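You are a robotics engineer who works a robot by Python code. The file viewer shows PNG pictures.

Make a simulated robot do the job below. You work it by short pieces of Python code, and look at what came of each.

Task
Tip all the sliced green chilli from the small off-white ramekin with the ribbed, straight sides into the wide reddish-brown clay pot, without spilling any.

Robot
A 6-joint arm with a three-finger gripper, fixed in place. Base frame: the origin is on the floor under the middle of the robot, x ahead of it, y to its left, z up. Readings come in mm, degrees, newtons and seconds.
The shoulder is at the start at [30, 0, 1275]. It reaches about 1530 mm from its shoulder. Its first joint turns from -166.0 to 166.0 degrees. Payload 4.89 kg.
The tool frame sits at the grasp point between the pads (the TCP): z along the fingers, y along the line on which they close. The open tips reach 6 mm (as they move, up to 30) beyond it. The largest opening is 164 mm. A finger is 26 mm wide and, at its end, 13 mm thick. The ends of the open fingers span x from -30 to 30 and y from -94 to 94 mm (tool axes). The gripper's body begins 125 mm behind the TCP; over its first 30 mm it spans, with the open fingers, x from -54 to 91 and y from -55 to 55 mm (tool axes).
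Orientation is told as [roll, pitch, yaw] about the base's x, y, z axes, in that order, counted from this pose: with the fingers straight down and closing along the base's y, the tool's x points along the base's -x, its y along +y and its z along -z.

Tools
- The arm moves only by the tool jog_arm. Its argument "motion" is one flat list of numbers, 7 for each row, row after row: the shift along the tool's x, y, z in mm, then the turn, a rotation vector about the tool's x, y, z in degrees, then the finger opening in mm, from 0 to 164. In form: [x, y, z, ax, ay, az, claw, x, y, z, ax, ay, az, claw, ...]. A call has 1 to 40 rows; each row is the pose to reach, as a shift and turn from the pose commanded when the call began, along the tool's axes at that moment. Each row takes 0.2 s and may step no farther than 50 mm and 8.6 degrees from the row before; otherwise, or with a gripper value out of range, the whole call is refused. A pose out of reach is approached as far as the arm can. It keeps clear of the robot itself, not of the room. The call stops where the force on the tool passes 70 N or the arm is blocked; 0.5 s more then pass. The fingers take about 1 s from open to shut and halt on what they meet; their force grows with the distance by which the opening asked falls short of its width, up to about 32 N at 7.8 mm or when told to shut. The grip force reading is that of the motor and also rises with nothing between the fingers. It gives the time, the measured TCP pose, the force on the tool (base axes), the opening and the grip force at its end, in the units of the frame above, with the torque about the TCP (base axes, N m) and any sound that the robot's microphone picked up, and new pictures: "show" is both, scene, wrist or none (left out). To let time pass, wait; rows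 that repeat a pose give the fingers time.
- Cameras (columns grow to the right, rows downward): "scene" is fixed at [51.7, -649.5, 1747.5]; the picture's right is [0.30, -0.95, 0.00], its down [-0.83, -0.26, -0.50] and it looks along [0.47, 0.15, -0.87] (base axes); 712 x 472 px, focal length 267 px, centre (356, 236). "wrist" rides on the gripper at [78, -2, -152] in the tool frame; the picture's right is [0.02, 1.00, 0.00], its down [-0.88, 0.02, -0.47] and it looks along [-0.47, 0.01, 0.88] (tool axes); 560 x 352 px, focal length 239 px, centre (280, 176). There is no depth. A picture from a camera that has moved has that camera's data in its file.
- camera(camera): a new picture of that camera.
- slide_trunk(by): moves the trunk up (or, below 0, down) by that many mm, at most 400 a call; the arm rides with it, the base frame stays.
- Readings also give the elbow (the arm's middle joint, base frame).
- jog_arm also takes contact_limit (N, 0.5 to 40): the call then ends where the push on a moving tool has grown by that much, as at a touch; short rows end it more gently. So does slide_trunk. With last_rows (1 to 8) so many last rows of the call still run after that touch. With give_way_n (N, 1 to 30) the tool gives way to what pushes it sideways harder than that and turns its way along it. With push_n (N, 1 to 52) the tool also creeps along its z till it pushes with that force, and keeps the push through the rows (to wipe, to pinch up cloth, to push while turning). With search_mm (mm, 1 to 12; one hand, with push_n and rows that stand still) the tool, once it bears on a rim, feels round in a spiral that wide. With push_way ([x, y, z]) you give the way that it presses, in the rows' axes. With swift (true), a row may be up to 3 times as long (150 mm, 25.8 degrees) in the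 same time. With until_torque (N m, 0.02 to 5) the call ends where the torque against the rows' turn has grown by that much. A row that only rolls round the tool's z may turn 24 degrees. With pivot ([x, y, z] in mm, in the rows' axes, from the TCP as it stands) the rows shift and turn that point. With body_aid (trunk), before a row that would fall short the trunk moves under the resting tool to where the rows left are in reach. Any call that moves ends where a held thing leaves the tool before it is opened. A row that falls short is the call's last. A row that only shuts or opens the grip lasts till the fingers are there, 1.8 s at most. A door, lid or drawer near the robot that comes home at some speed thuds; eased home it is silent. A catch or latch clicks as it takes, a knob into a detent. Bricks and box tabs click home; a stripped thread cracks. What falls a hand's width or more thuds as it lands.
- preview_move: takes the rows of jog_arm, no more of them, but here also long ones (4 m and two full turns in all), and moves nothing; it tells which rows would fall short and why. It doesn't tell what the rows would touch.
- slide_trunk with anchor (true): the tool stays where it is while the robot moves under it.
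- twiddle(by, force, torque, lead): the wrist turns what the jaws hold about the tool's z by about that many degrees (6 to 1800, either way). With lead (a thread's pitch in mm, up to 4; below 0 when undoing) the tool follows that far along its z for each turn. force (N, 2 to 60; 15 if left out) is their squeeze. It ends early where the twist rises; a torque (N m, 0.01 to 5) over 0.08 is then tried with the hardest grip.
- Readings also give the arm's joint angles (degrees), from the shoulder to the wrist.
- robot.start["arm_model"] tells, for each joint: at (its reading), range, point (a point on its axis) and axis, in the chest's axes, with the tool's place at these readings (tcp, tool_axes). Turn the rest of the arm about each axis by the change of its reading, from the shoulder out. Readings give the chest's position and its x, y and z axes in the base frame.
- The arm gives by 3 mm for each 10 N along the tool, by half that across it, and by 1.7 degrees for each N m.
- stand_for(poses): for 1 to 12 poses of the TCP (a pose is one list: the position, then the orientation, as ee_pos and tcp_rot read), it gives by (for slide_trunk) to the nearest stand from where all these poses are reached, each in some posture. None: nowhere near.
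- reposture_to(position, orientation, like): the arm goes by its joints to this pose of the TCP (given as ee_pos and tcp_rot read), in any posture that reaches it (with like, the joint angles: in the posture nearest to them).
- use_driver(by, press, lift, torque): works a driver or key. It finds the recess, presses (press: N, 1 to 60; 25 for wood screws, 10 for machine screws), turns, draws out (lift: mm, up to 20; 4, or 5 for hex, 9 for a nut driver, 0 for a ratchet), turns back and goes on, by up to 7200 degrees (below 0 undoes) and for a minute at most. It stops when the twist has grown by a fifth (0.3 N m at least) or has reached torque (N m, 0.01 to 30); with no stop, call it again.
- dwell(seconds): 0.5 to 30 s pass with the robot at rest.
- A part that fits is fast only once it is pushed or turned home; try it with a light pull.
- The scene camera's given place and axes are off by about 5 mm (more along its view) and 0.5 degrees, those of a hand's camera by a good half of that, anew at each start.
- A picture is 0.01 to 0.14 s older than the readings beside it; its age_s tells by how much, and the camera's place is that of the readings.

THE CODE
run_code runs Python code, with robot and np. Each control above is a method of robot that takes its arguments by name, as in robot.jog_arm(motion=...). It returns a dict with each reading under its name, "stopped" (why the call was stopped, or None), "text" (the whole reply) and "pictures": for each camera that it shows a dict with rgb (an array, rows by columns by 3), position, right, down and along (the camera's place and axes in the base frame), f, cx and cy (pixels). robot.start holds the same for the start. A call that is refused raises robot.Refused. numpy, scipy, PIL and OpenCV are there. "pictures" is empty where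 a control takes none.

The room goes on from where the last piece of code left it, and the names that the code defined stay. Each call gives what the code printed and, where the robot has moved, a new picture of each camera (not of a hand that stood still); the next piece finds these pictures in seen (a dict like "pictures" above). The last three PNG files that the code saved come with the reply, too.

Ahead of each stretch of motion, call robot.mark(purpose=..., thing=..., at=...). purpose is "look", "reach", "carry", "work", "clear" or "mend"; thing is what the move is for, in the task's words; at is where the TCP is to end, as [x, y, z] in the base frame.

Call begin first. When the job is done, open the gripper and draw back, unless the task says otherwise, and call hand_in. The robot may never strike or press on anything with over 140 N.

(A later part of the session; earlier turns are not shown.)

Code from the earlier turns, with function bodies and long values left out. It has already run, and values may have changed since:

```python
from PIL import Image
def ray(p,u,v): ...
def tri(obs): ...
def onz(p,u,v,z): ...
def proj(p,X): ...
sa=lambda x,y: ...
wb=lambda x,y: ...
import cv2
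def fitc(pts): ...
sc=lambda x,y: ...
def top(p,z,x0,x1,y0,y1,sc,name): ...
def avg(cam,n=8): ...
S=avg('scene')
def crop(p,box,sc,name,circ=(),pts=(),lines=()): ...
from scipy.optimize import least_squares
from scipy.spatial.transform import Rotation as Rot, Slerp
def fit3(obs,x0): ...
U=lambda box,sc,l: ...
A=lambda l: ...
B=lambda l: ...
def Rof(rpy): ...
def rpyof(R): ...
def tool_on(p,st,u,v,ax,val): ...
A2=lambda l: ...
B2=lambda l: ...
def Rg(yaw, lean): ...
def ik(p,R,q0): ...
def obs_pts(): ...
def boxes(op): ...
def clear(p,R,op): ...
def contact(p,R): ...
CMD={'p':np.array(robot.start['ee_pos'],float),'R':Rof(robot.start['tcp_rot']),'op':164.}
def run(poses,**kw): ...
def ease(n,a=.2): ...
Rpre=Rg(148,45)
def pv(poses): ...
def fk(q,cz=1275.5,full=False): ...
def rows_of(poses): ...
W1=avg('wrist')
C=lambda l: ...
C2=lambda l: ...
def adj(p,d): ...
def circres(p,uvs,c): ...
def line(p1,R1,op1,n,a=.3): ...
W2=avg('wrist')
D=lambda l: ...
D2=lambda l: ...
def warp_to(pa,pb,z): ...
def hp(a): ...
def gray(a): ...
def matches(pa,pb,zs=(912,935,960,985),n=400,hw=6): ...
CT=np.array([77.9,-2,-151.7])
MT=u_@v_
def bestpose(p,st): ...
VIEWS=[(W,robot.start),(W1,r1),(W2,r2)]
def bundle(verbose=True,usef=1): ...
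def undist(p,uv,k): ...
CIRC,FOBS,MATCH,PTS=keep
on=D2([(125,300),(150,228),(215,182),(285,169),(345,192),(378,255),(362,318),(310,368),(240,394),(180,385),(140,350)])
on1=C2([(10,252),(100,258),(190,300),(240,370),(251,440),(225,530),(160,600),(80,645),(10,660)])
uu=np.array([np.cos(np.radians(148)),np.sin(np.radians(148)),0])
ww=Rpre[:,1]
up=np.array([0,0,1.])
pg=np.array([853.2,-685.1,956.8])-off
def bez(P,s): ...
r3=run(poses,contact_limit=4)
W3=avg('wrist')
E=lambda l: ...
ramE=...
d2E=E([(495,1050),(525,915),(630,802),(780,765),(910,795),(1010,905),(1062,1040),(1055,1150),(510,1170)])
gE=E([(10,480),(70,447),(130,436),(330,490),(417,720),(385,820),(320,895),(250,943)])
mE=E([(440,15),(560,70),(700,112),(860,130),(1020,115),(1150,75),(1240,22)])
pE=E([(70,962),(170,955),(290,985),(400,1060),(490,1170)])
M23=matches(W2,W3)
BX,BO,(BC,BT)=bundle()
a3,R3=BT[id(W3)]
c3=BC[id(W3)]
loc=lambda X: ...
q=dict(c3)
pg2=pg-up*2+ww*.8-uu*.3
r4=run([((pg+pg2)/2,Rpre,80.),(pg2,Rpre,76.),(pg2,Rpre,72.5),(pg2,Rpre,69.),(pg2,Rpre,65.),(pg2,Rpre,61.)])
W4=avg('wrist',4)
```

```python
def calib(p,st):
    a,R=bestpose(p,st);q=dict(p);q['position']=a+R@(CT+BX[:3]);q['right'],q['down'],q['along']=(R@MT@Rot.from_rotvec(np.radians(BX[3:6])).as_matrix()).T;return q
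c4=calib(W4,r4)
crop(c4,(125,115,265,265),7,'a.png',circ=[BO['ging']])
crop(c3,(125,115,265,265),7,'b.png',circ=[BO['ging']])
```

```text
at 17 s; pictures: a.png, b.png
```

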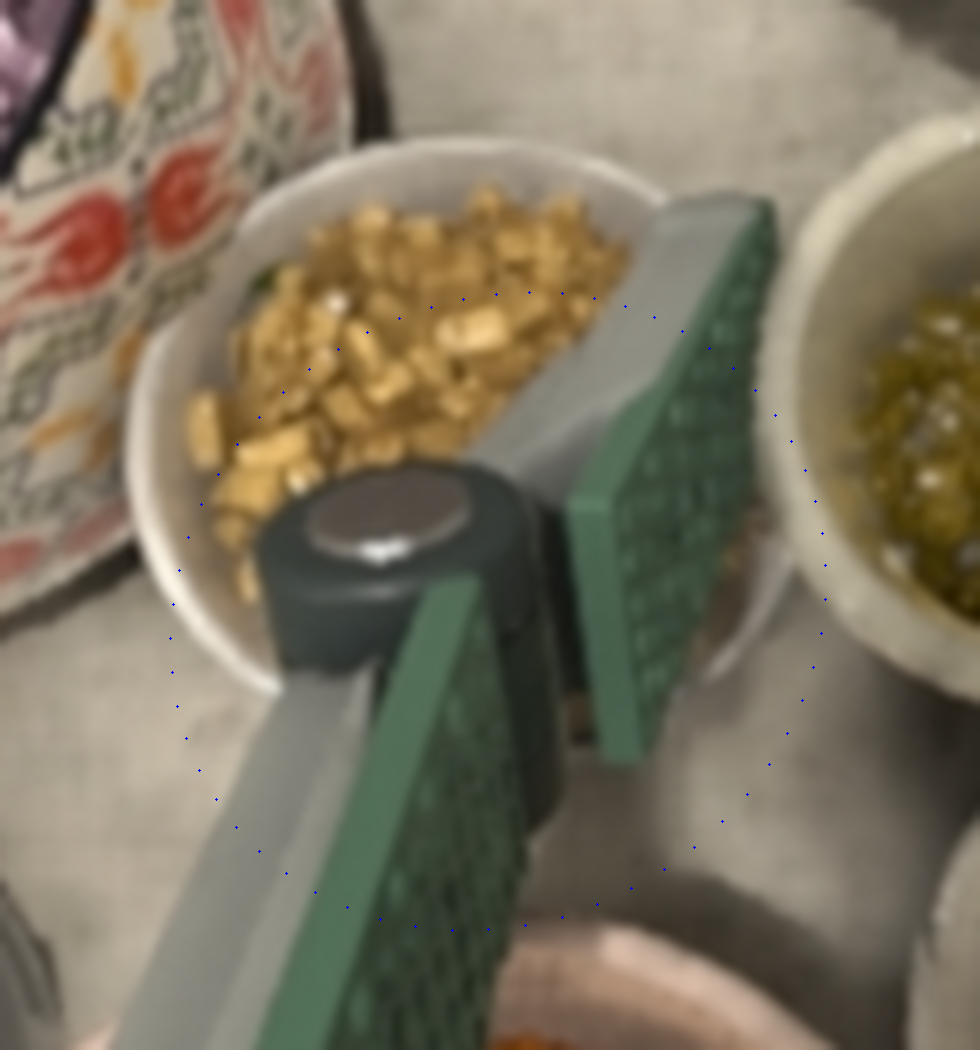

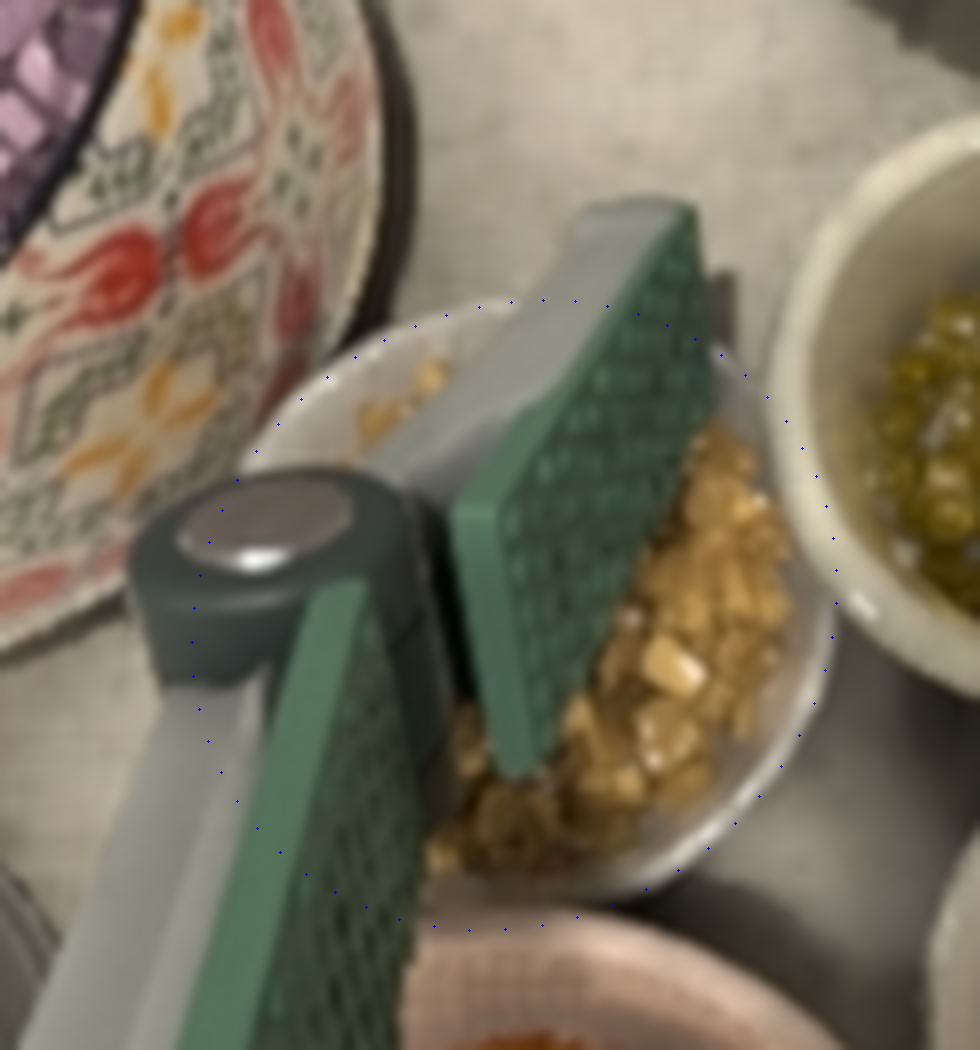

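```python
from scipy.interpolate import PchipInterpolator as PC
kn=np.array([[0,0,0],[0,0,4],[.3,0,14],[1.5,0,22],[7,0,32],[16,3,48],[25,25,68],[30,65,78],[32,90,82]],float)
tt=[0,3,6,8,10,12,14,16,18]
f=PC(tt,kn)
poses=[(pg2+np.array([uu,ww,up]).T@f(i),Rpre,61. if i<3 else 57.) for i in range(1,19)]
robot.mark(purpose='carry',thing='small off-white ramekin with sliced green chilli',at=poses[-1][0].round(1).tolist())
r5=run(poses)
W5=avg('wrist');S5=avg('scene');c5=calib(W5,r5)
crop(c5,(80,95,360,275),4,'a.png',circ=list(BO.values()))
crop(S5,(375,130,465,205),12,'c.png')
```

```text
time_s: 21.6
ee_pos: [779.6, -745.2, 1036.8]
tcp_rot: [-0.3, 45.0, 148.2]
wrist_force: [0.4, -0.3, -1.4]
wrist_torque: [0.02, -0.01, 0.0]
opening: 68.0
grip_force: 31.3
joint angles: [48.1, 46.1, 0.0, 143.6, 16.0, 47.2, 157.3]
elbow: [313.2, -317.6, 1687.0]
joints allow a turn about the tool's z of: [10.0, -330.0]
trunk travel left (down, up): [-322.0, 68.0]
chest position: [0.1, -0.3, 1274.5]
chest axes: [[1.0, 0.0001, 0.0], [-0.0001, 1.0, 0.0], [0.0, 0.0, 1.0]]
cmd [ 777.3 -745.1 1037. ] [  0.  45. 148.]
at 22 s; pictures: scene, wrist, a.png, c.png
```

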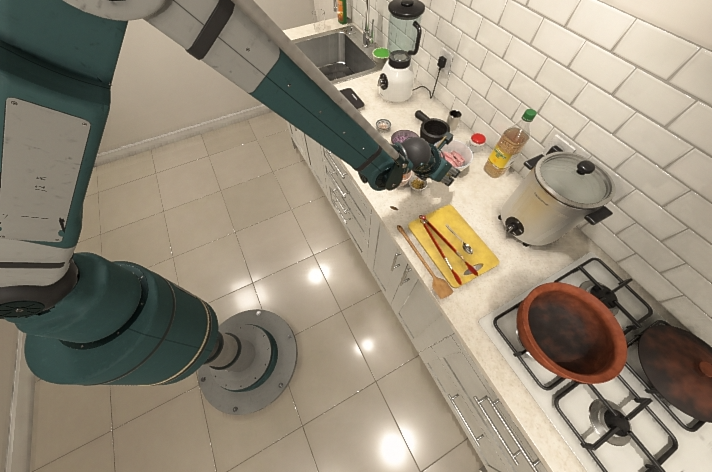

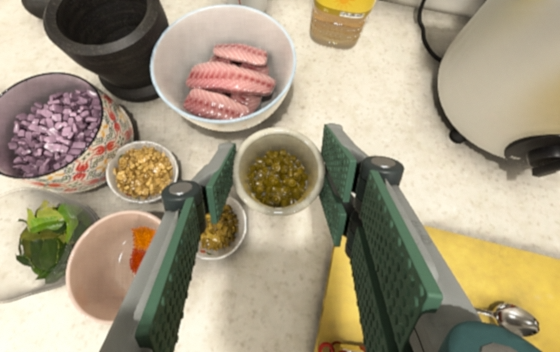

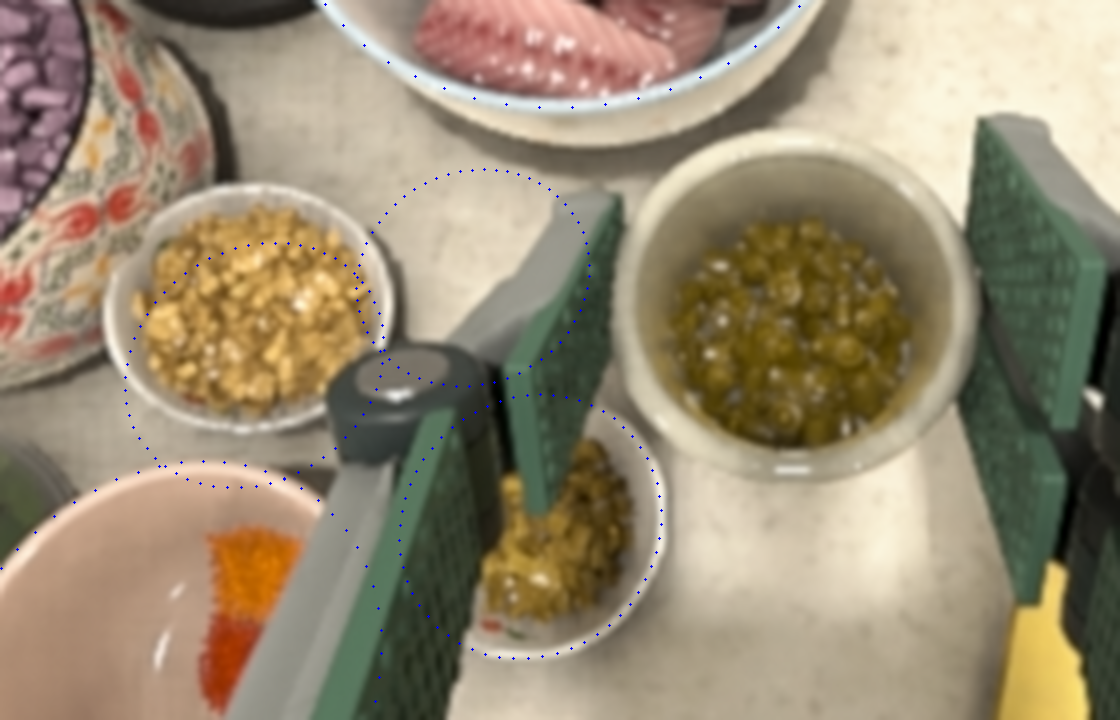

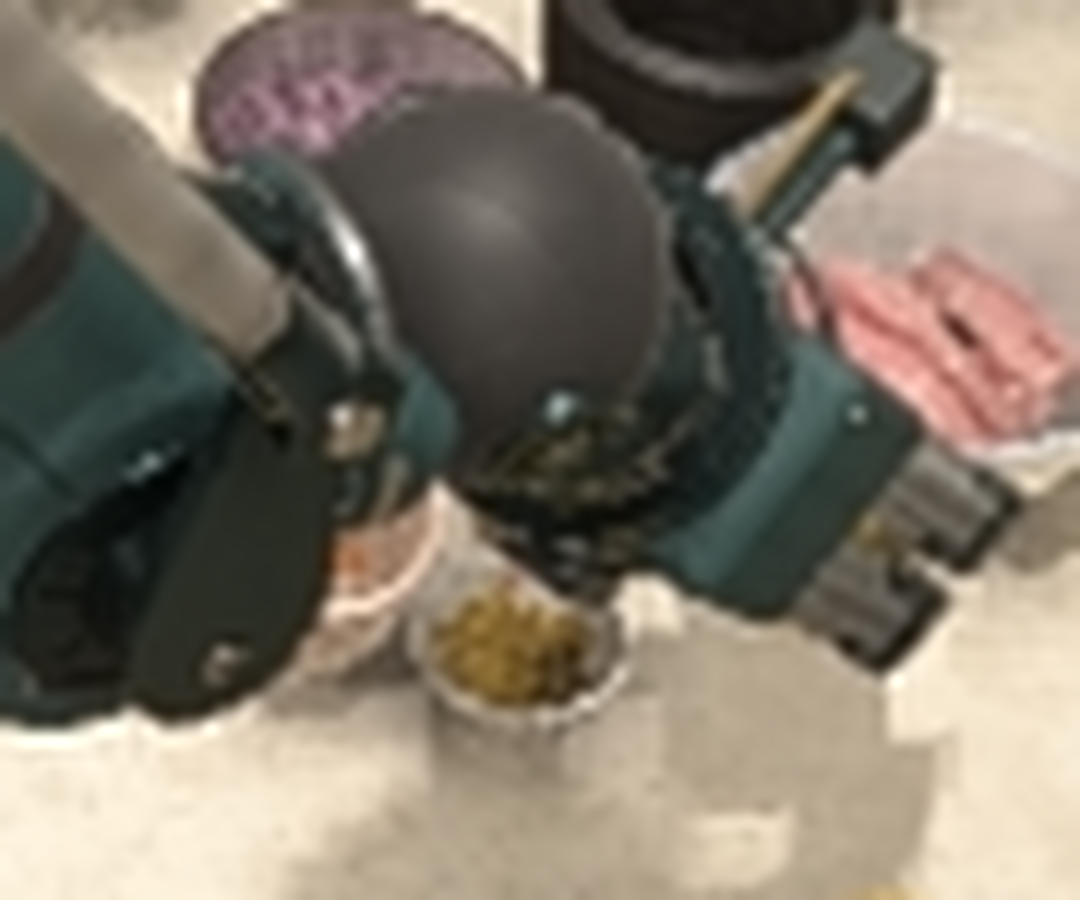

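```python
cS=BC[id(S)];c1=BC[id(W1)]
g5=U((80,95),4,[(105,310),(135,240),(190,195),(260,183),(340,208),(392,285),(310,415),(240,432),(170,412),(125,370)])
gc,gr,_=fitc([onz(c5,u,v,929) for u,v in g5]);print(gc,gr,loc(np.r_[gc,929]))
def topl(p,c,z,h=42,s=7):
    a=np.arange(-h,h,1/s);Wd,Ud=np.meshgrid(a,a);X=np.r_[c[:2],z]+Ud[...,None]*uu+Wd[...,None]*ww
    uv=(proj(p,X)-.5).astype(np.float32);return cv2.remap(p['rgb'].astype(np.float32),uv[...,0],uv[...,1],cv2.INTER_CUBIC)
ims=[topl(c1,BO['ging'],924),topl(BC[id(W2)],BO['ging'],924),topl(c5,gc,924),topl(c4,gc,924)]
Image.fromarray(np.clip(np.vstack([np.hstack(ims[:2]),np.hstack(ims[2:])]),0,255).astype(np.uint8)).save('a.png')
al_=np.array([-.7071,-.7071]);dp=np.array([.7071,-.7071])
for nm,x,y,z in (('backleft',535,222,940),('frontmid',590,730,940),('prong',180,458,953),('prong2',447,820,953),('prongL',440,105,953),('prongR',720,642,953)):
    X=onz(cS,470+x/4,240+y/4,z);print(nm,X,(X[:2]@al_).round(),(X[:2]@dp).round())
crop(cS,(500,270,640,395),8,'b.png')
print('cooker',[onz(cS,u,v,915) for u,v in [(501,218),(512,238),(530,247),(552,244)]],tri([(cS,514,228),(c5,545,160)]),tri([(cS,500,218),(c5,457,135)]))
for z in (1100,1130,1160):print(z,onz(cS,574,181,z),onz(cS,598,215,z-30),onz(cS,535,162,z-30))
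```

```text
[ 891.9 -628. ] 39.4 [  4.8 -69.2 929. ]
backleft [  511.3 -1304.4   940. ] 561.0 1284.0
frontmid [  168.9 -1294.    940. ] 796.0 1034.0
prong [  251.1 -1039.7   953. ] 558.0 913.0
prong2 [   93.1 -1195.4   953. ] 779.0 911.0
prongL [  585.5 -1233.7   953. ] 458.0 1286.0
prongR [  242.4 -1369.8   953. ] 797.0 1140.0
cooker [array([ 731.5, -998.5,  915. ]), array([  655.3, -1039.9,   915. ]), array([  636.8, -1101.1,   915. ]), array([  672.7, -1175.2,   915. ])] (array([  665. , -1022.6,   956.4]), [np.float64(3.5), np.float64(3.5)]) (array([ 735.9, -998.4,  910.1]), [np.float64(1.6), np.float64(1.6)])
1100 [  793.3 -1133.7  1100. ] [  705.1 -1215.3  1070. ] [  878.6 -1034.4  1070. ]
1130 [  758.9 -1111.2  1130. ] [  676.1 -1190.2  1100. ] [  841.9 -1017.3  1100. ]
1160 [  724.4 -1088.6  1160. ] [  647. -1165.  1130.] [  805.2 -1000.1  1130. ]
at 22 s; pictures: a.png, b.png
```

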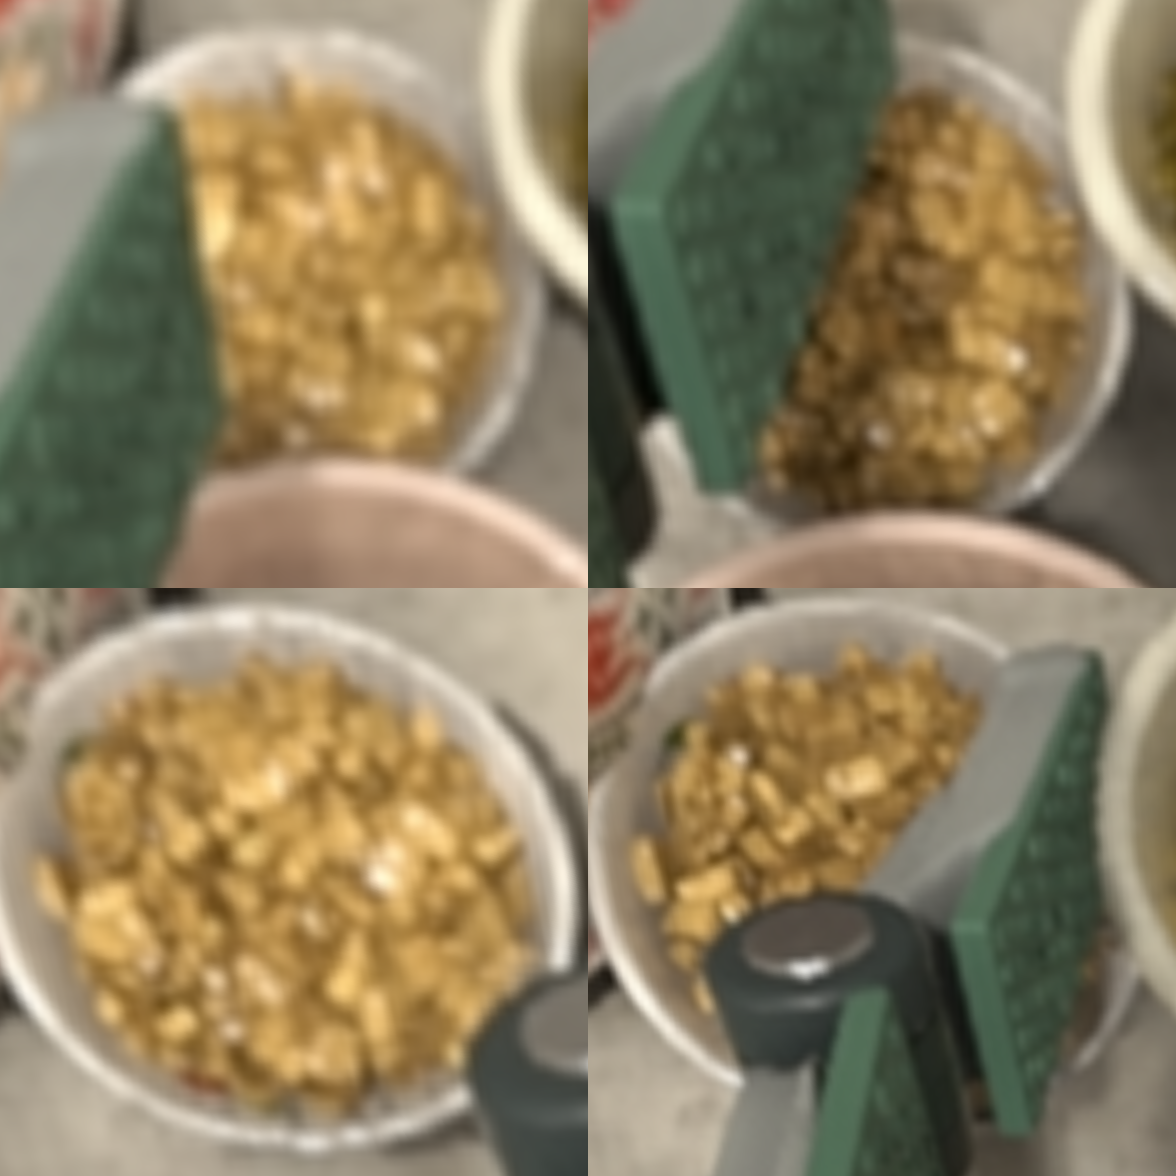

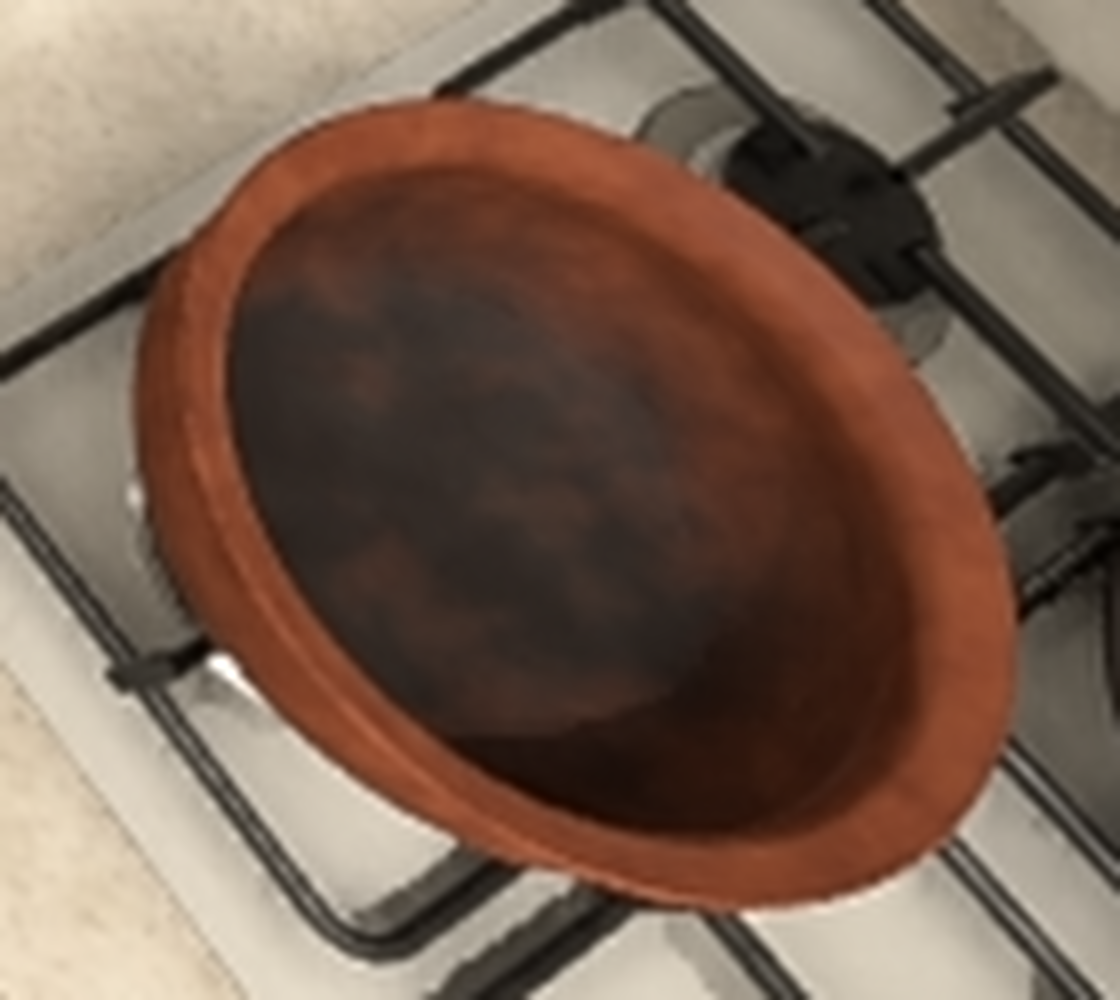

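```python
def tcirc(c,n=721):
    t=np.linspace(0,2*np.pi,n);M=np.array([uu,ww,up]).T@Rot.from_rotvec(np.radians([c[4],c[5],0])).as_matrix()
    return np.array(c[:3])+c[3]*np.c_[np.cos(t),np.sin(t),0*t]@M.T
def fitt(obs,x0,r=None):
    def res(c):
        o=[] if r is None else [(c[3]-r)/.2];X=tcirc(c)
        for p,uvs in obs:
            q=proj(p,X)
            for uv in uvs:
                i=min(np.argmin(((q-uv)**2).sum(1)),len(q)-2);d=q[i+1]-q[i];d/=np.linalg.norm(d)
                o.append(d[0]*(uv[1]-q[i,1])-d[1]*(uv[0]-q[i,0]))
        return np.array(o)
    s=least_squares(res,x0);return s.x.round(1),loc(s.x[:3]),round(float(np.sqrt((s.fun**2).mean())),2)
g4=U((125,115),7,[(275,692),(200,632),(145,535),(127,440),(145,345),(250,212),(350,158),(470,137),(580,155),(660,195),(790,575),(755,640),(712,680)])
print(fitt([(c4,g4)],[890,-628,932,36,-10,0],36))
print(fitt([(c5,g5)],[890,-628,932,36,-10,0],36))
GT=fitt([(c4,g4),(c5,g5)],[890,-628,932,36,-10,0]);print(GT)
print('before',fitt([(BC[id(p)],uv) for p,uv in CIRC['ging'][0]],[874,-622,928,36,0,0]))
print('W3 only',fitt([(c3,gE[1])],[874,-622,928,36,0,0],36))
print('onion',fitc([onz(c5,u,v,976) for u,v in [(0,95),(20,79),(55,72),(85,82),(102,105),(98,135),(75,162),(40,178),(10,177)]]),fit3([(BC[id(W2)],on[1]),(BC[id(W1)],on1[1])],[960,-574,985,60]))
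crop(c5,(70,110,200,225),9,'a.png',lines=[tcirc(GT[0])])
```

```text
(array([ 888. , -632. ,  936.3,   36. ,  -22.2,   -4.2]), array([  6. , -63.8, 936.3]), 0.3)
(array([ 885.5, -631.9,  936.9,   36. ,  -15.2,    3.8]), array([  8.2, -62.5, 936.9]), 0.29)
(array([ 890.5, -630.2,  928.5,   37.1,  -22.6,    1.1]), array([  4.8, -66.6, 928.5]), 0.64)
before (array([ 874.7, -622.3,  925.7,   36.3,   -3. ,    2.7]), array([ 22.4, -64.9, 925.7]), 0.56)
W3 only (array([ 874.6, -623.2,  926.1,   36. ,   -1.2,    5.4]), array([ 22. , -64.1, 926.1]), 0.19)
onion (array([ 965.1, -574.6]), np.float64(61.3), array([-1.1,  2.5,  0.3, -2.2, -0.5,  1. ,  1.2,  0.4, -1.6])) (array([ 961.7, -576.3,  977. ,   59.3]), 0.37)
at 22 s; pictures: a.png
```

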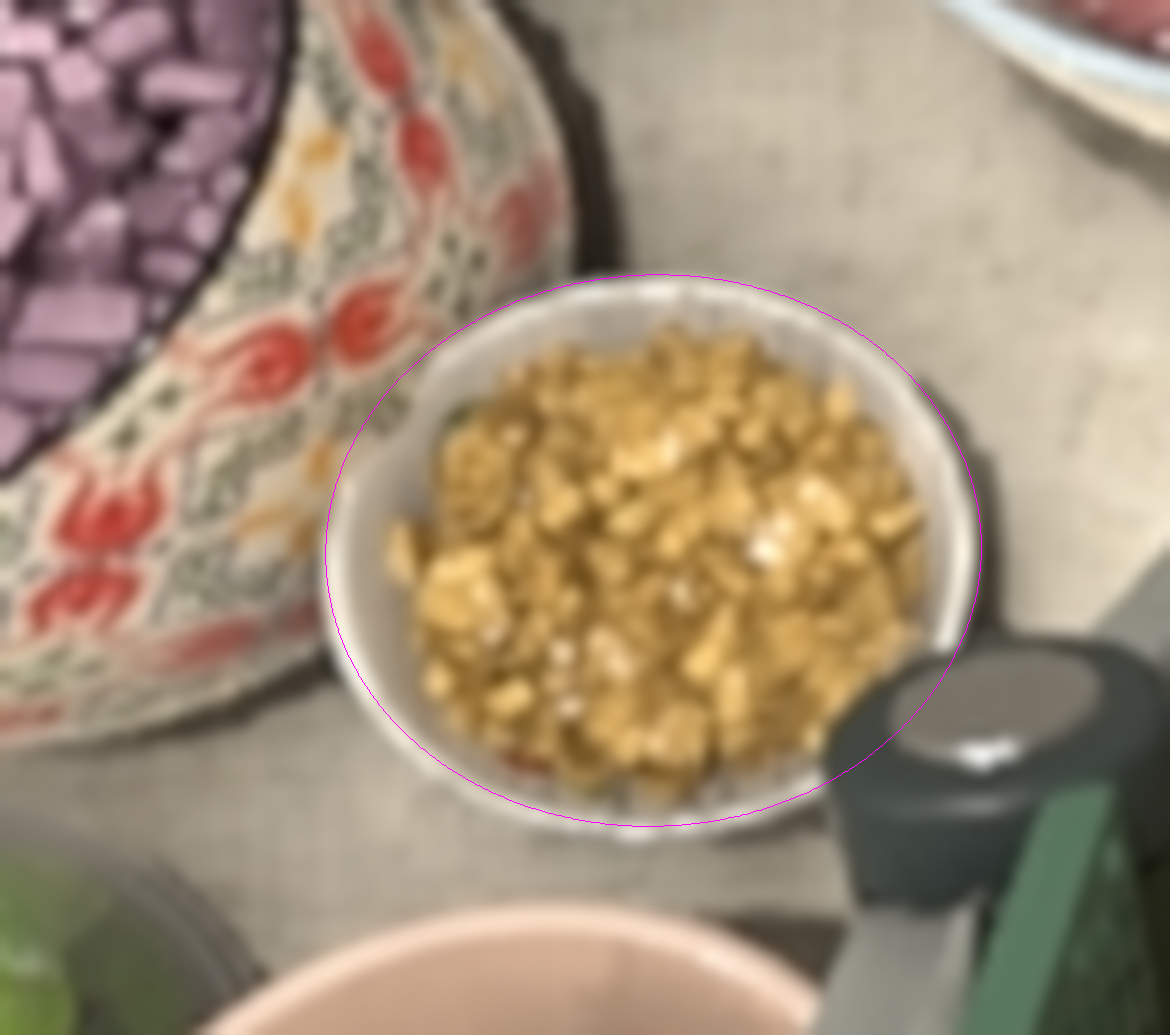

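```python
potO=U((500,270),8,[(440,98),(330,118),(235,195),(185,300),(190,450),(260,620),(400,790),(580,882),(760,910),(920,860),(1005,740),(1012,590),(950,420),(820,265),(640,145)])
potI=U((500,270),8,[(440,168),(330,185),(255,260),(228,370),(255,510),(340,640),(470,755),(620,822),(760,832),(880,760),(918,630),(880,480),(770,320),(600,205)])
for z in (1030,1045,1060,1075):
    c,r,e=fitc([onz(cS,u,v,z) for u,v in potO]);print(z,c,r,(c@al_).round(),(c@dp).round(),fitc([onz(cS,u,v,z-12) for u,v in potI])[:2])
pa=CMD['p'].copy();pb=np.array([365,-1070,1145.])
poses=[]
for s in ease(20,.3):
    poses.append((bez([pa,pa+(pb-pa)*.33+up*45,pa+(pb-pa)*.66+up*42,pb],s),Rg(148+(195-148)*s,45),57.))
print(rows_of(poses)[1],pv(poses),ik(pb,poses[-1][1],[80,60,0,110,45,90,90]))
```

```text
1030 [  339.4 -1143.2] 126.0 568.0 1048.0 (array([  341. , -1144.9]), np.float64(104.6))
1045 [  333.4 -1132.8] 123.3 565.0 1037.0 (array([  335. , -1134.6]), np.float64(102.5))
1060 [  327.3 -1122.4] 120.7 562.0 1025.0 (array([  329. , -1124.4]), np.float64(100.3))
1075 [  321.2 -1112.1] 118.1 559.0 1013.0 (array([  323. , -1114.1]), np.float64(98.2))
[39.2  3.4] every row is in reach (array([ 83.3,  61.8,   0. , 111.5,  44.7,  95.9,  84.1]), np.float64(0.0))
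at 22 s; pictures: scene, wrist
```

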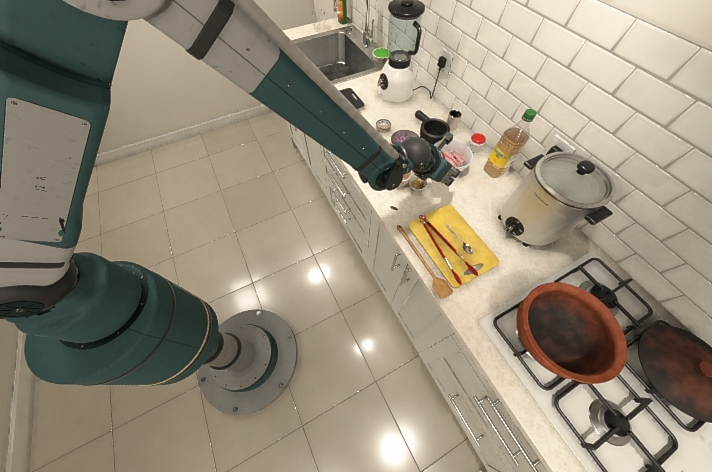

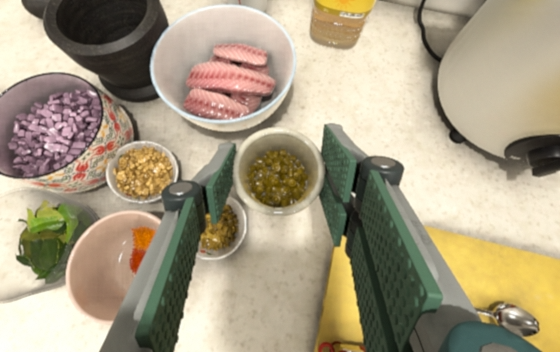

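```python
pb=np.array([335,-1095,1142.])
poses=[(bez([pa,pa+(pb-pa)*.33+up*45,pa+(pb-pa)*.66+up*45,pb],s),Rg(148+(195-148)*s,45),57.) for s in ease(21,.3)]
t=pv(poses);print(t);assert t.startswith('every')
robot.mark(purpose='carry',thing='small off-white ramekin with sliced green chilli, to the clay pot',at=pb.tolist())
r6=run(poses)
W6=avg('wrist');S6=avg('scene');c6=calib(W6,r6)
crop(c6,(0,0,560,352),2,'a.png',circ=[(331,-1129,1050,122.5),(333,-1131,1038,102)])
```

```text
every row is in reach
time_s: 26.2
ee_pos: [336.9, -1097.1, 1141.1]
tcp_rot: [0.1, 45.1, -165.2]
wrist_force: [0.5, 0.6, -0.9]
wrist_torque: [0.01, 0.0, 0.0]
opening: 68.0
grip_force: 31.6
joint angles: [84.9, 64.8, 0.0, 108.8, 44.7, 96.8, 83.1]
elbow: [78.0, -532.3, 1528.8]
joints allow a turn about the tool's z of: [90.0, -250.0]
trunk travel left (down, up): [-322.0, 68.0]
chest position: [0.2, -0.4, 1274.5]
chest axes: [[1.0, -0.0001, -0.0001], [0.0001, 1.0, 0.0001], [0.0001, -0.0001, 1.0]]
cmd [  335. -1095.  1142.] [   0.   45. -165.]
at 26 s; pictures: scene, wrist, a.png
```

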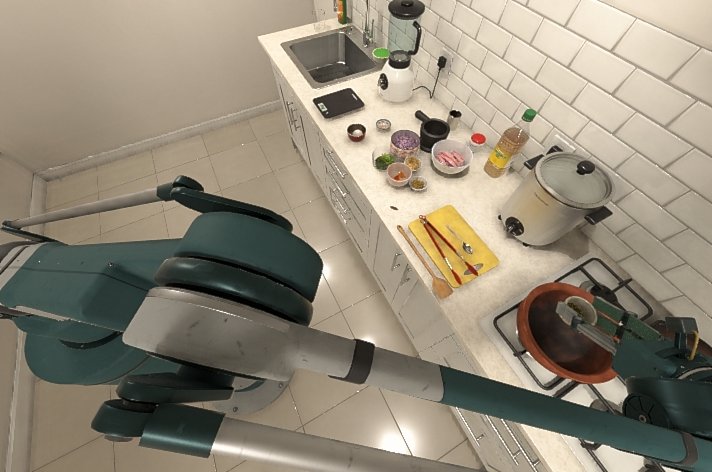

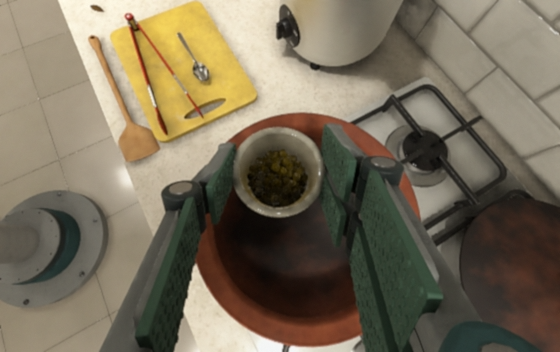

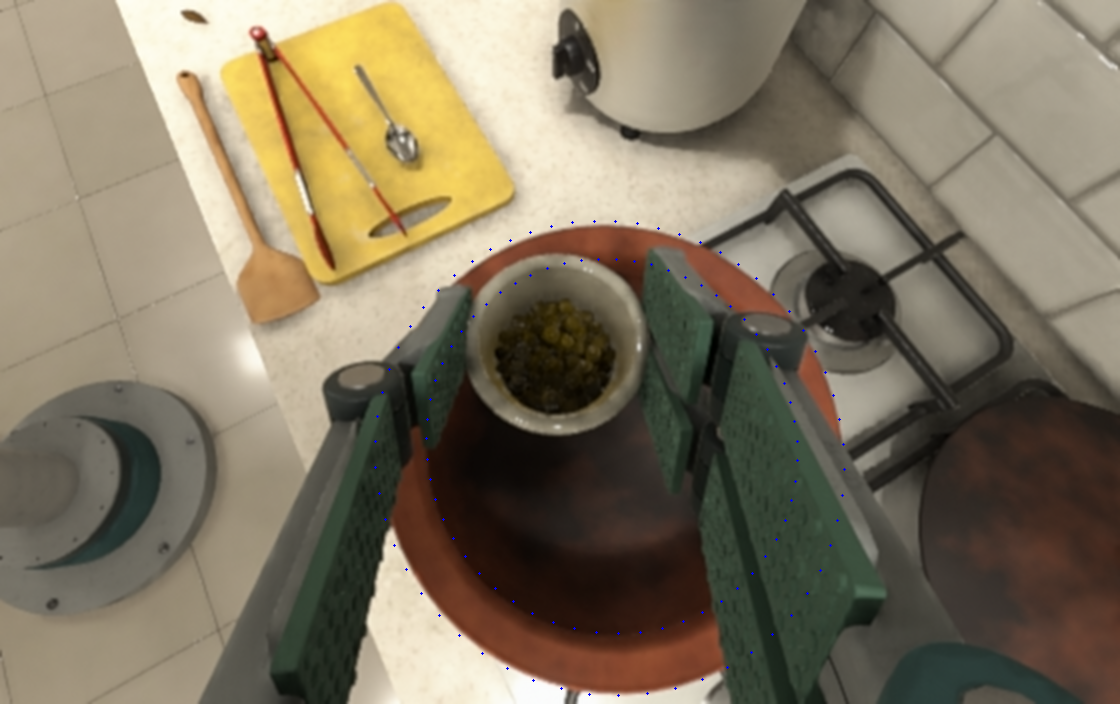

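```python
potW=U((0,0),2,[(460,278),(520,240),(605,225),(700,243),(780,305),(825,375),(840,440),(700,676),(620,693),(520,672),(440,610),(392,525)])
print(fit3([(cS,potO),(c6,potW)],[331,-1129,1050,122]))
print('cooker',fitc([onz(c6,x/2,y/2,925) for x,y in [(590,100),(620,122),(670,132),(720,118),(760,85)]]+[onz(c5,u,v,925) for u,v in [(440,100),(450,122),(475,145),(510,163)]]))
POT=np.array([331,-1129,1049.]);LIP=np.array([19.8,0,37.3]);RC=np.array([-3.5,0,14.]);AXT=np.array([.7071,0,-.7071]);BT_=np.array([.7071,0,.7071])
t_=np.linspace(0,2*np.pi,90)
PP=np.vstack([np.c_[POT[0]+r*np.cos(t_),POT[1]+r*np.sin(t_),np.full(90,z)] for r,z in ((123,1050),(113,1049),(102,1040),(124,1015),(112,1010),(95,980),(60,965),(20,962))])
def potclear(p,R):
    Q=(PP-p)@R;d=min(np.linalg.norm(np.maximum(np.maximum(np.array(lo)-Q,Q-np.array(hi)),0),axis=1).min() for lo,hi in boxes(68)+[((54,-30,-190),(100,30,-125))])
    q=Q-RC;h=q@AXT;rr=np.linalg.norm(q-np.outer(h,AXT),axis=1)
    return round(float(d)),round(float(np.hypot(np.maximum(rr-36,0),np.maximum(np.maximum(h,-36-h),0)).min()))
TIP=28
lip0=CMD['p']+CMD['R']@LIP;Bv=np.array([np.cos(np.radians(42)),np.sin(np.radians(42)),0]);print(lip0)
ths=[0,35,70,95,115,135,150]
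lipf=PC(ths,[lip0,POT+[15,22,50],POT-Bv*16+up*16,POT-Bv*24+up*4,POT-Bv*18+up*14,POT+Bv*2+up*42,POT+Bv*25+up*72])
yawf=PC(ths,[195,208,222,222,222,222,222])
def pour(th):
    R=Rg(float(yawf(th)),45-th);return (lipf(th)-R@LIP,R,57.)
q=r6['joint angles']
for th in range(0,151,10):
    p,R,_=pour(th);q,c=ik(p,R,q);w=p-297*R[:,2]
    print(th,p.round(),q,c,potclear(p,R),w.round(),round(np.hypot(w[0]-765,w[1]-1115)))
```

```text
(array([  331.2, -1130. ,  1048.2,   121.8]), 0.66)
cooker (array([  746.1, -1097.7]), np.float64(106.0), array([-3.6,  0.5,  1. , -2.5,  2. , -2.2,  1.2,  0.8,  2.8]))
[  374.00002528 -1084.54997472  1129.62563133]
0 [  335. -1095.  1142.] [ 84.9  64.7   0.  108.9  44.6  97.   82.9] 0.0 (71, 60) [  132. -1149.  1352.] 2351
10 [  330. -1102.  1140.] [ 83.2  64.8   0.  105.3  34.4  96.7  80.3] 0.0 (72, 63) [  169. -1156.  1384.] 2348
20 [  327. -1109.  1138.] [ 81.1  64.8   0.  102.7  24.4  95.6  77.8] 0.0 (73, 66) [  211. -1157.  1407.] 2338
30 [  324. -1116.  1134.] [ 78.9  64.5   0.  101.5  14.5  93.8  75.5] 0.0 (74, 68) [  255. -1150.  1421.] 2321
40 [  322. -1123.  1130.] [ 76.6  63.7   0.  101.9   4.8  91.4  73.2] 0.0 (74, 67) [  300. -1136.  1425.] 2299
50 [  319. -1132.  1122.] [ 74.5  62.8   0.  103.6  -4.7  88.3  70.2] 0.0 (70, 61) [  341. -1117.  1418.] 2272
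60 [  317. -1139.  1114.] [ 72.4  61.2   0.  107.  -13.9  84.3  68.3] 0.0 (62, 53) [  376. -1090.  1401.] 2239
70 [  317. -1141.  1107.] [ 70.2  59.9   0.  111.1 -23.4  80.8  69.7] 0.0 (59, 47) [  411. -1057.  1376.] 2201
80 [  320. -1139.  1100.] [ 67.9  59.5   0.  115.1 -33.4  78.7  73.5] 0.0 (57, 44) [  446. -1025.  1344.] 2164
90 [  323. -1136.  1094.] [ 65.7  60.1   0.  119.1 -43.6  77.6  77.3] 0.0 (55, 43) [ 479. -996. 1304.] 2130
100 [  328. -1132.  1091.] [ 63.7  61.5   0.  122.9 -54.   77.2  80.8] 0.0 (45, 46) [ 509. -969. 1262.] 2100
110 [  335. -1126.  1093.] [ 61.9  63.3   0.  126.2 -64.3  77.4  84. ] 0.0 (36, 55) [ 535. -945. 1219.] 2073
120 [  343. -1118.  1097.] [ 60.4  65.7   0.  129.1 -74.7  78.   86.7] 0.0 (34, 70) [ 556. -926. 1174.] 2052
130 [  354. -1108.  1106.] [ 59.1  68.3   0.  131.6 -84.9  78.9  89. ] 0.0 (30, 89) [ 574. -910. 1132.] 2034
140 [  366. -1097.  1116.] [ 58.3  71.1   0.  133.6 -95.1  79.8  90.9] 0.0 (28, 95) [ 586. -899. 1091.] 2022
150 [  380. -1085.  1130.] [  57.7   73.8    0.   135.1 -105.2   80.6   92.5] 0.0 (32, 101) [ 593. -893. 1054.] 2015
at 26 s; pictures: none, as the robot has not moved
```

```python
thf=PC([0,2,11,14,30,33],[0,7,70,83,128,132])
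poses=[pour(float(thf(i))) for i in range(1,34)]
print(rows_of(poses)[1]);t=pv(poses);print(t);assert t.startswith('every')
robot.mark(purpose='work',thing='tip the sliced green chilli from the ramekin into the clay pot',at=poses[-1][0].round(1).tolist())
r7=run(poses)
W7=avg('wrist',4);S7=avg('scene',4)
crop(W7,(175,85,385,285),5,'a.png')
crop(S7,(480,250,660,410),6,'b.png')
```

```text
[9.6 9.1]
every row is in reach
Traceback (most recent call last):
  File "code34", line 6, in <module>
    r7=run(poses)
  File "code9", line 10, in run
    rows,m=rows_of(poses);r=robot.jog_arm(motion=rows,**kw)
                            ~~~~~~~~~~~~~^^^^^^^^^^^^^^^^^^
Refused: row 7 steps farther than a row can; nothing moved
at 26 s; pictures: scene, wrist
```

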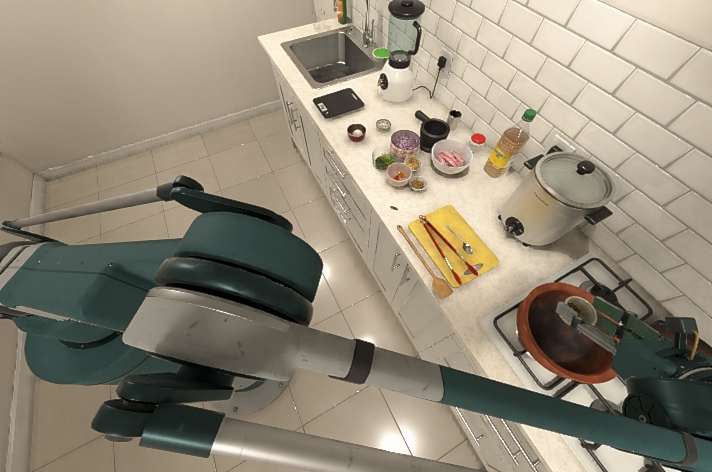

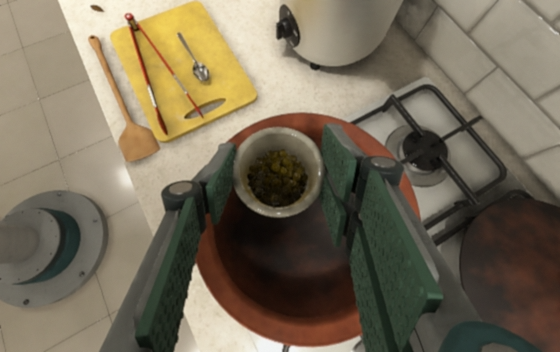

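```python
thf=PC([0,2,13,16,32,35],[0,7,70,83,128,132])
poses=[pour(float(thf(i))) for i in range(1,36)]
print(rows_of(poses)[1])
robot.mark(purpose='work',thing='tip the sliced green chilli from the ramekin into the clay pot',at=poses[-1][0].round(1).tolist())
r7=run(poses)
W7=avg('wrist',4);S7=avg('scene',4)
crop(W7,(175,85,385,285),5,'a.png')
crop(S7,(480,250,660,410),6,'b.png')
```

```text
[7.5 7.2]
time_s: 33.6
ee_pos: [359.2, -1106.1, 1106.7]
tcp_rot: [0.4, -87.0, -138.1]
wrist_force: [0.8, 0.7, -1.1]
wrist_torque: [0.04, -0.01, -0.03]
opening: 67.9
grip_force: 31.0
joint angles: [58.8, 68.8, 0.0, 132.0, -86.9, 79.0, 89.4]
elbow: [316.1, -476.4, 1489.9]
joints allow a turn about the tool's z of: [80.0, -260.0]
trunk travel left (down, up): [-322.0, 68.0]
chest position: [0.1, -0.3, 1274.5]
chest axes: [[1.0, 0.0, 0.0], [0.0, 1.0, 0.0], [0.0, 0.0, 1.0]]
cmd [  356.7 -1105.9  1107.7] [   0.  -87. -138.]
at 34 s; pictures: scene, wrist, a.png, b.png
```

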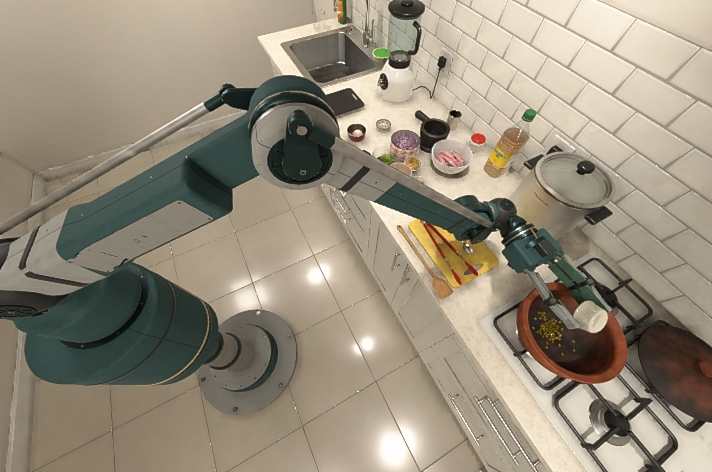

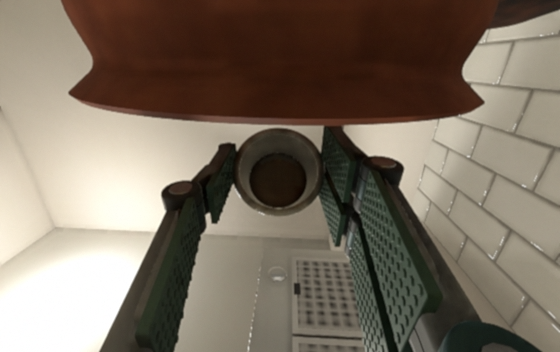

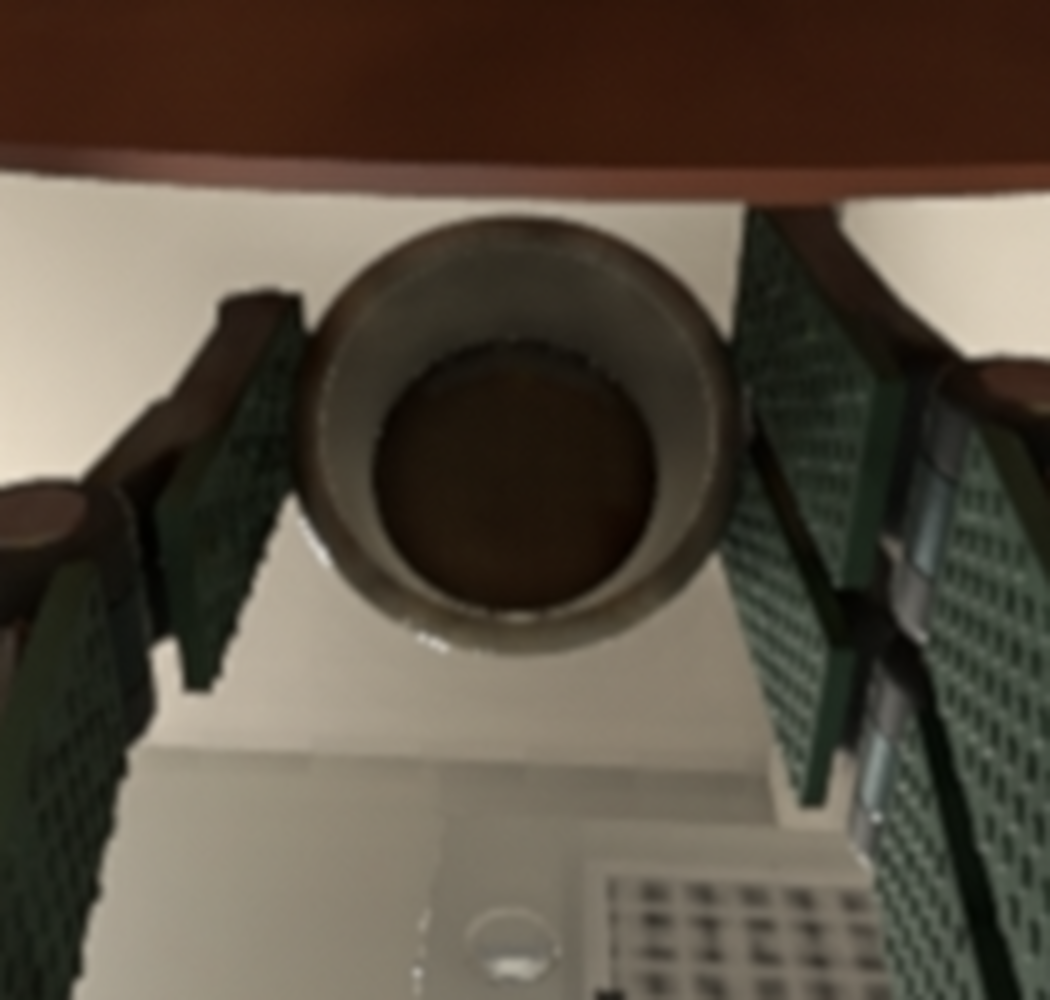

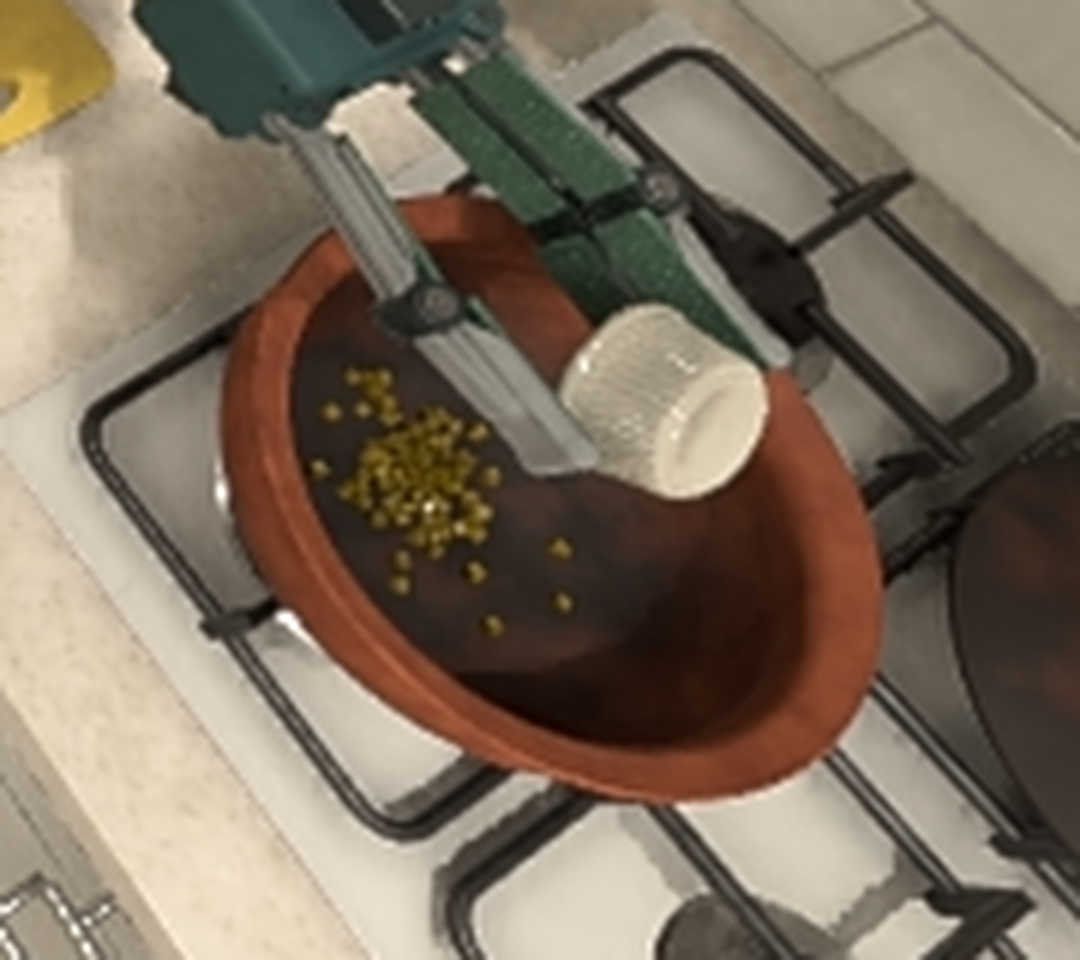

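```python
def dishview(p,c,dz=-4,h=40,s=7):
    M=np.array([uu,ww,up]).T@Rot.from_rotvec(np.radians([c[4],c[5],0])).as_matrix()
    a=np.arange(-h,h,1/s);Wd,Ud=np.meshgrid(a,a);X=np.array(c[:3])+np.stack([Ud,Wd,0*Ud+dz],-1)@M.T
    uv=(proj(p,X)-.5).astype(np.float32);im=cv2.remap(p['rgb'].astype(np.float32),uv[...,0],uv[...,1],cv2.INTER_LANCZOS4)
    return im
g0=[*BO['ging'],0,0];g5c=[885.5,-631.9,936.9,36,-15.2,3.8];g4c=[888,-632,936.3,36,-22.2,-4.2]
ims=[dishview(c1,g0),dishview(c3,g0),dishview(c5,g5c),dishview(c4,g4c)]
sh=lambda im:im+1.0*(im-cv2.GaussianBlur(im,(0,0),9))
Image.fromarray(np.clip(sh(np.vstack([np.hstack(ims[:2]),np.hstack(ims[2:])])),0,255).astype(np.uint8)).save('a.png')
def feat(im):
    m=((im[...,0]-im[...,2])/(im[...,0]+1)>.38)&(im[...,0]>im[...,1]);m=cv2.erode(cv2.morphologyEx(m.astype(np.uint8),cv2.MORPH_CLOSE,np.ones((41,41))),np.ones((15,15)))
    g=np.log(im[...,0].clip(10,255));return cv2.GaussianBlur(g,(0,0),5)-cv2.GaussianBlur(g,(0,0),16),m
for i,j in ((0,2),(1,2),(0,3),(3,2)):
    fa,ma=feat(ims[i]);fb,mb=feat(ims[j]);fa,ma,fb,mb=[x[::4,::4].astype(np.float32) for x in (fa,ma,fb,mb)];o=[]
    for ang in range(-180,180,2):
        T=cv2.getRotationMatrix2D((70,70),ang,1);A_=cv2.warpAffine(fa*ma,T,(140,140))
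        c=cv2.matchTemplate(np.pad(fb*mb,8),A_,cv2.TM_CCORR_NORMED);o.append((round(float(c.max()),2),ang))
    print(i,j,sorted(o)[::-1][:8])
cS6=dict(cS);cS6['rgb']=S6['rgb']
crop(cS6,(385,140,445,198),16,'b.png',lines=[tcirc(g5c)])
```

```text
0 2 [(0.37, -36), (0.36, -34), (0.35, -38), (0.3, -32), (0.29, -40), (0.23, -30), (0.23, -42), (0.21, -126)]
1 2 [(0.31, -38), (0.3, -36), (0.29, -40), (0.27, -34), (0.25, -42), (0.24, -32), (0.22, -44), (0.21, -30)]
0 3 [(0.16, -34), (0.16, -36), (0.15, -32), (0.15, -38), (0.15, -40), (0.15, -44), (0.15, -46), (0.14, 168)]
3 2 [(0.38, -2), (0.35, 0), (0.35, -4), (0.32, 2), (0.31, -6), (0.27, 4), (0.25, -8), (0.21, 6)]
at 34 s; pictures: a.png, b.png
```

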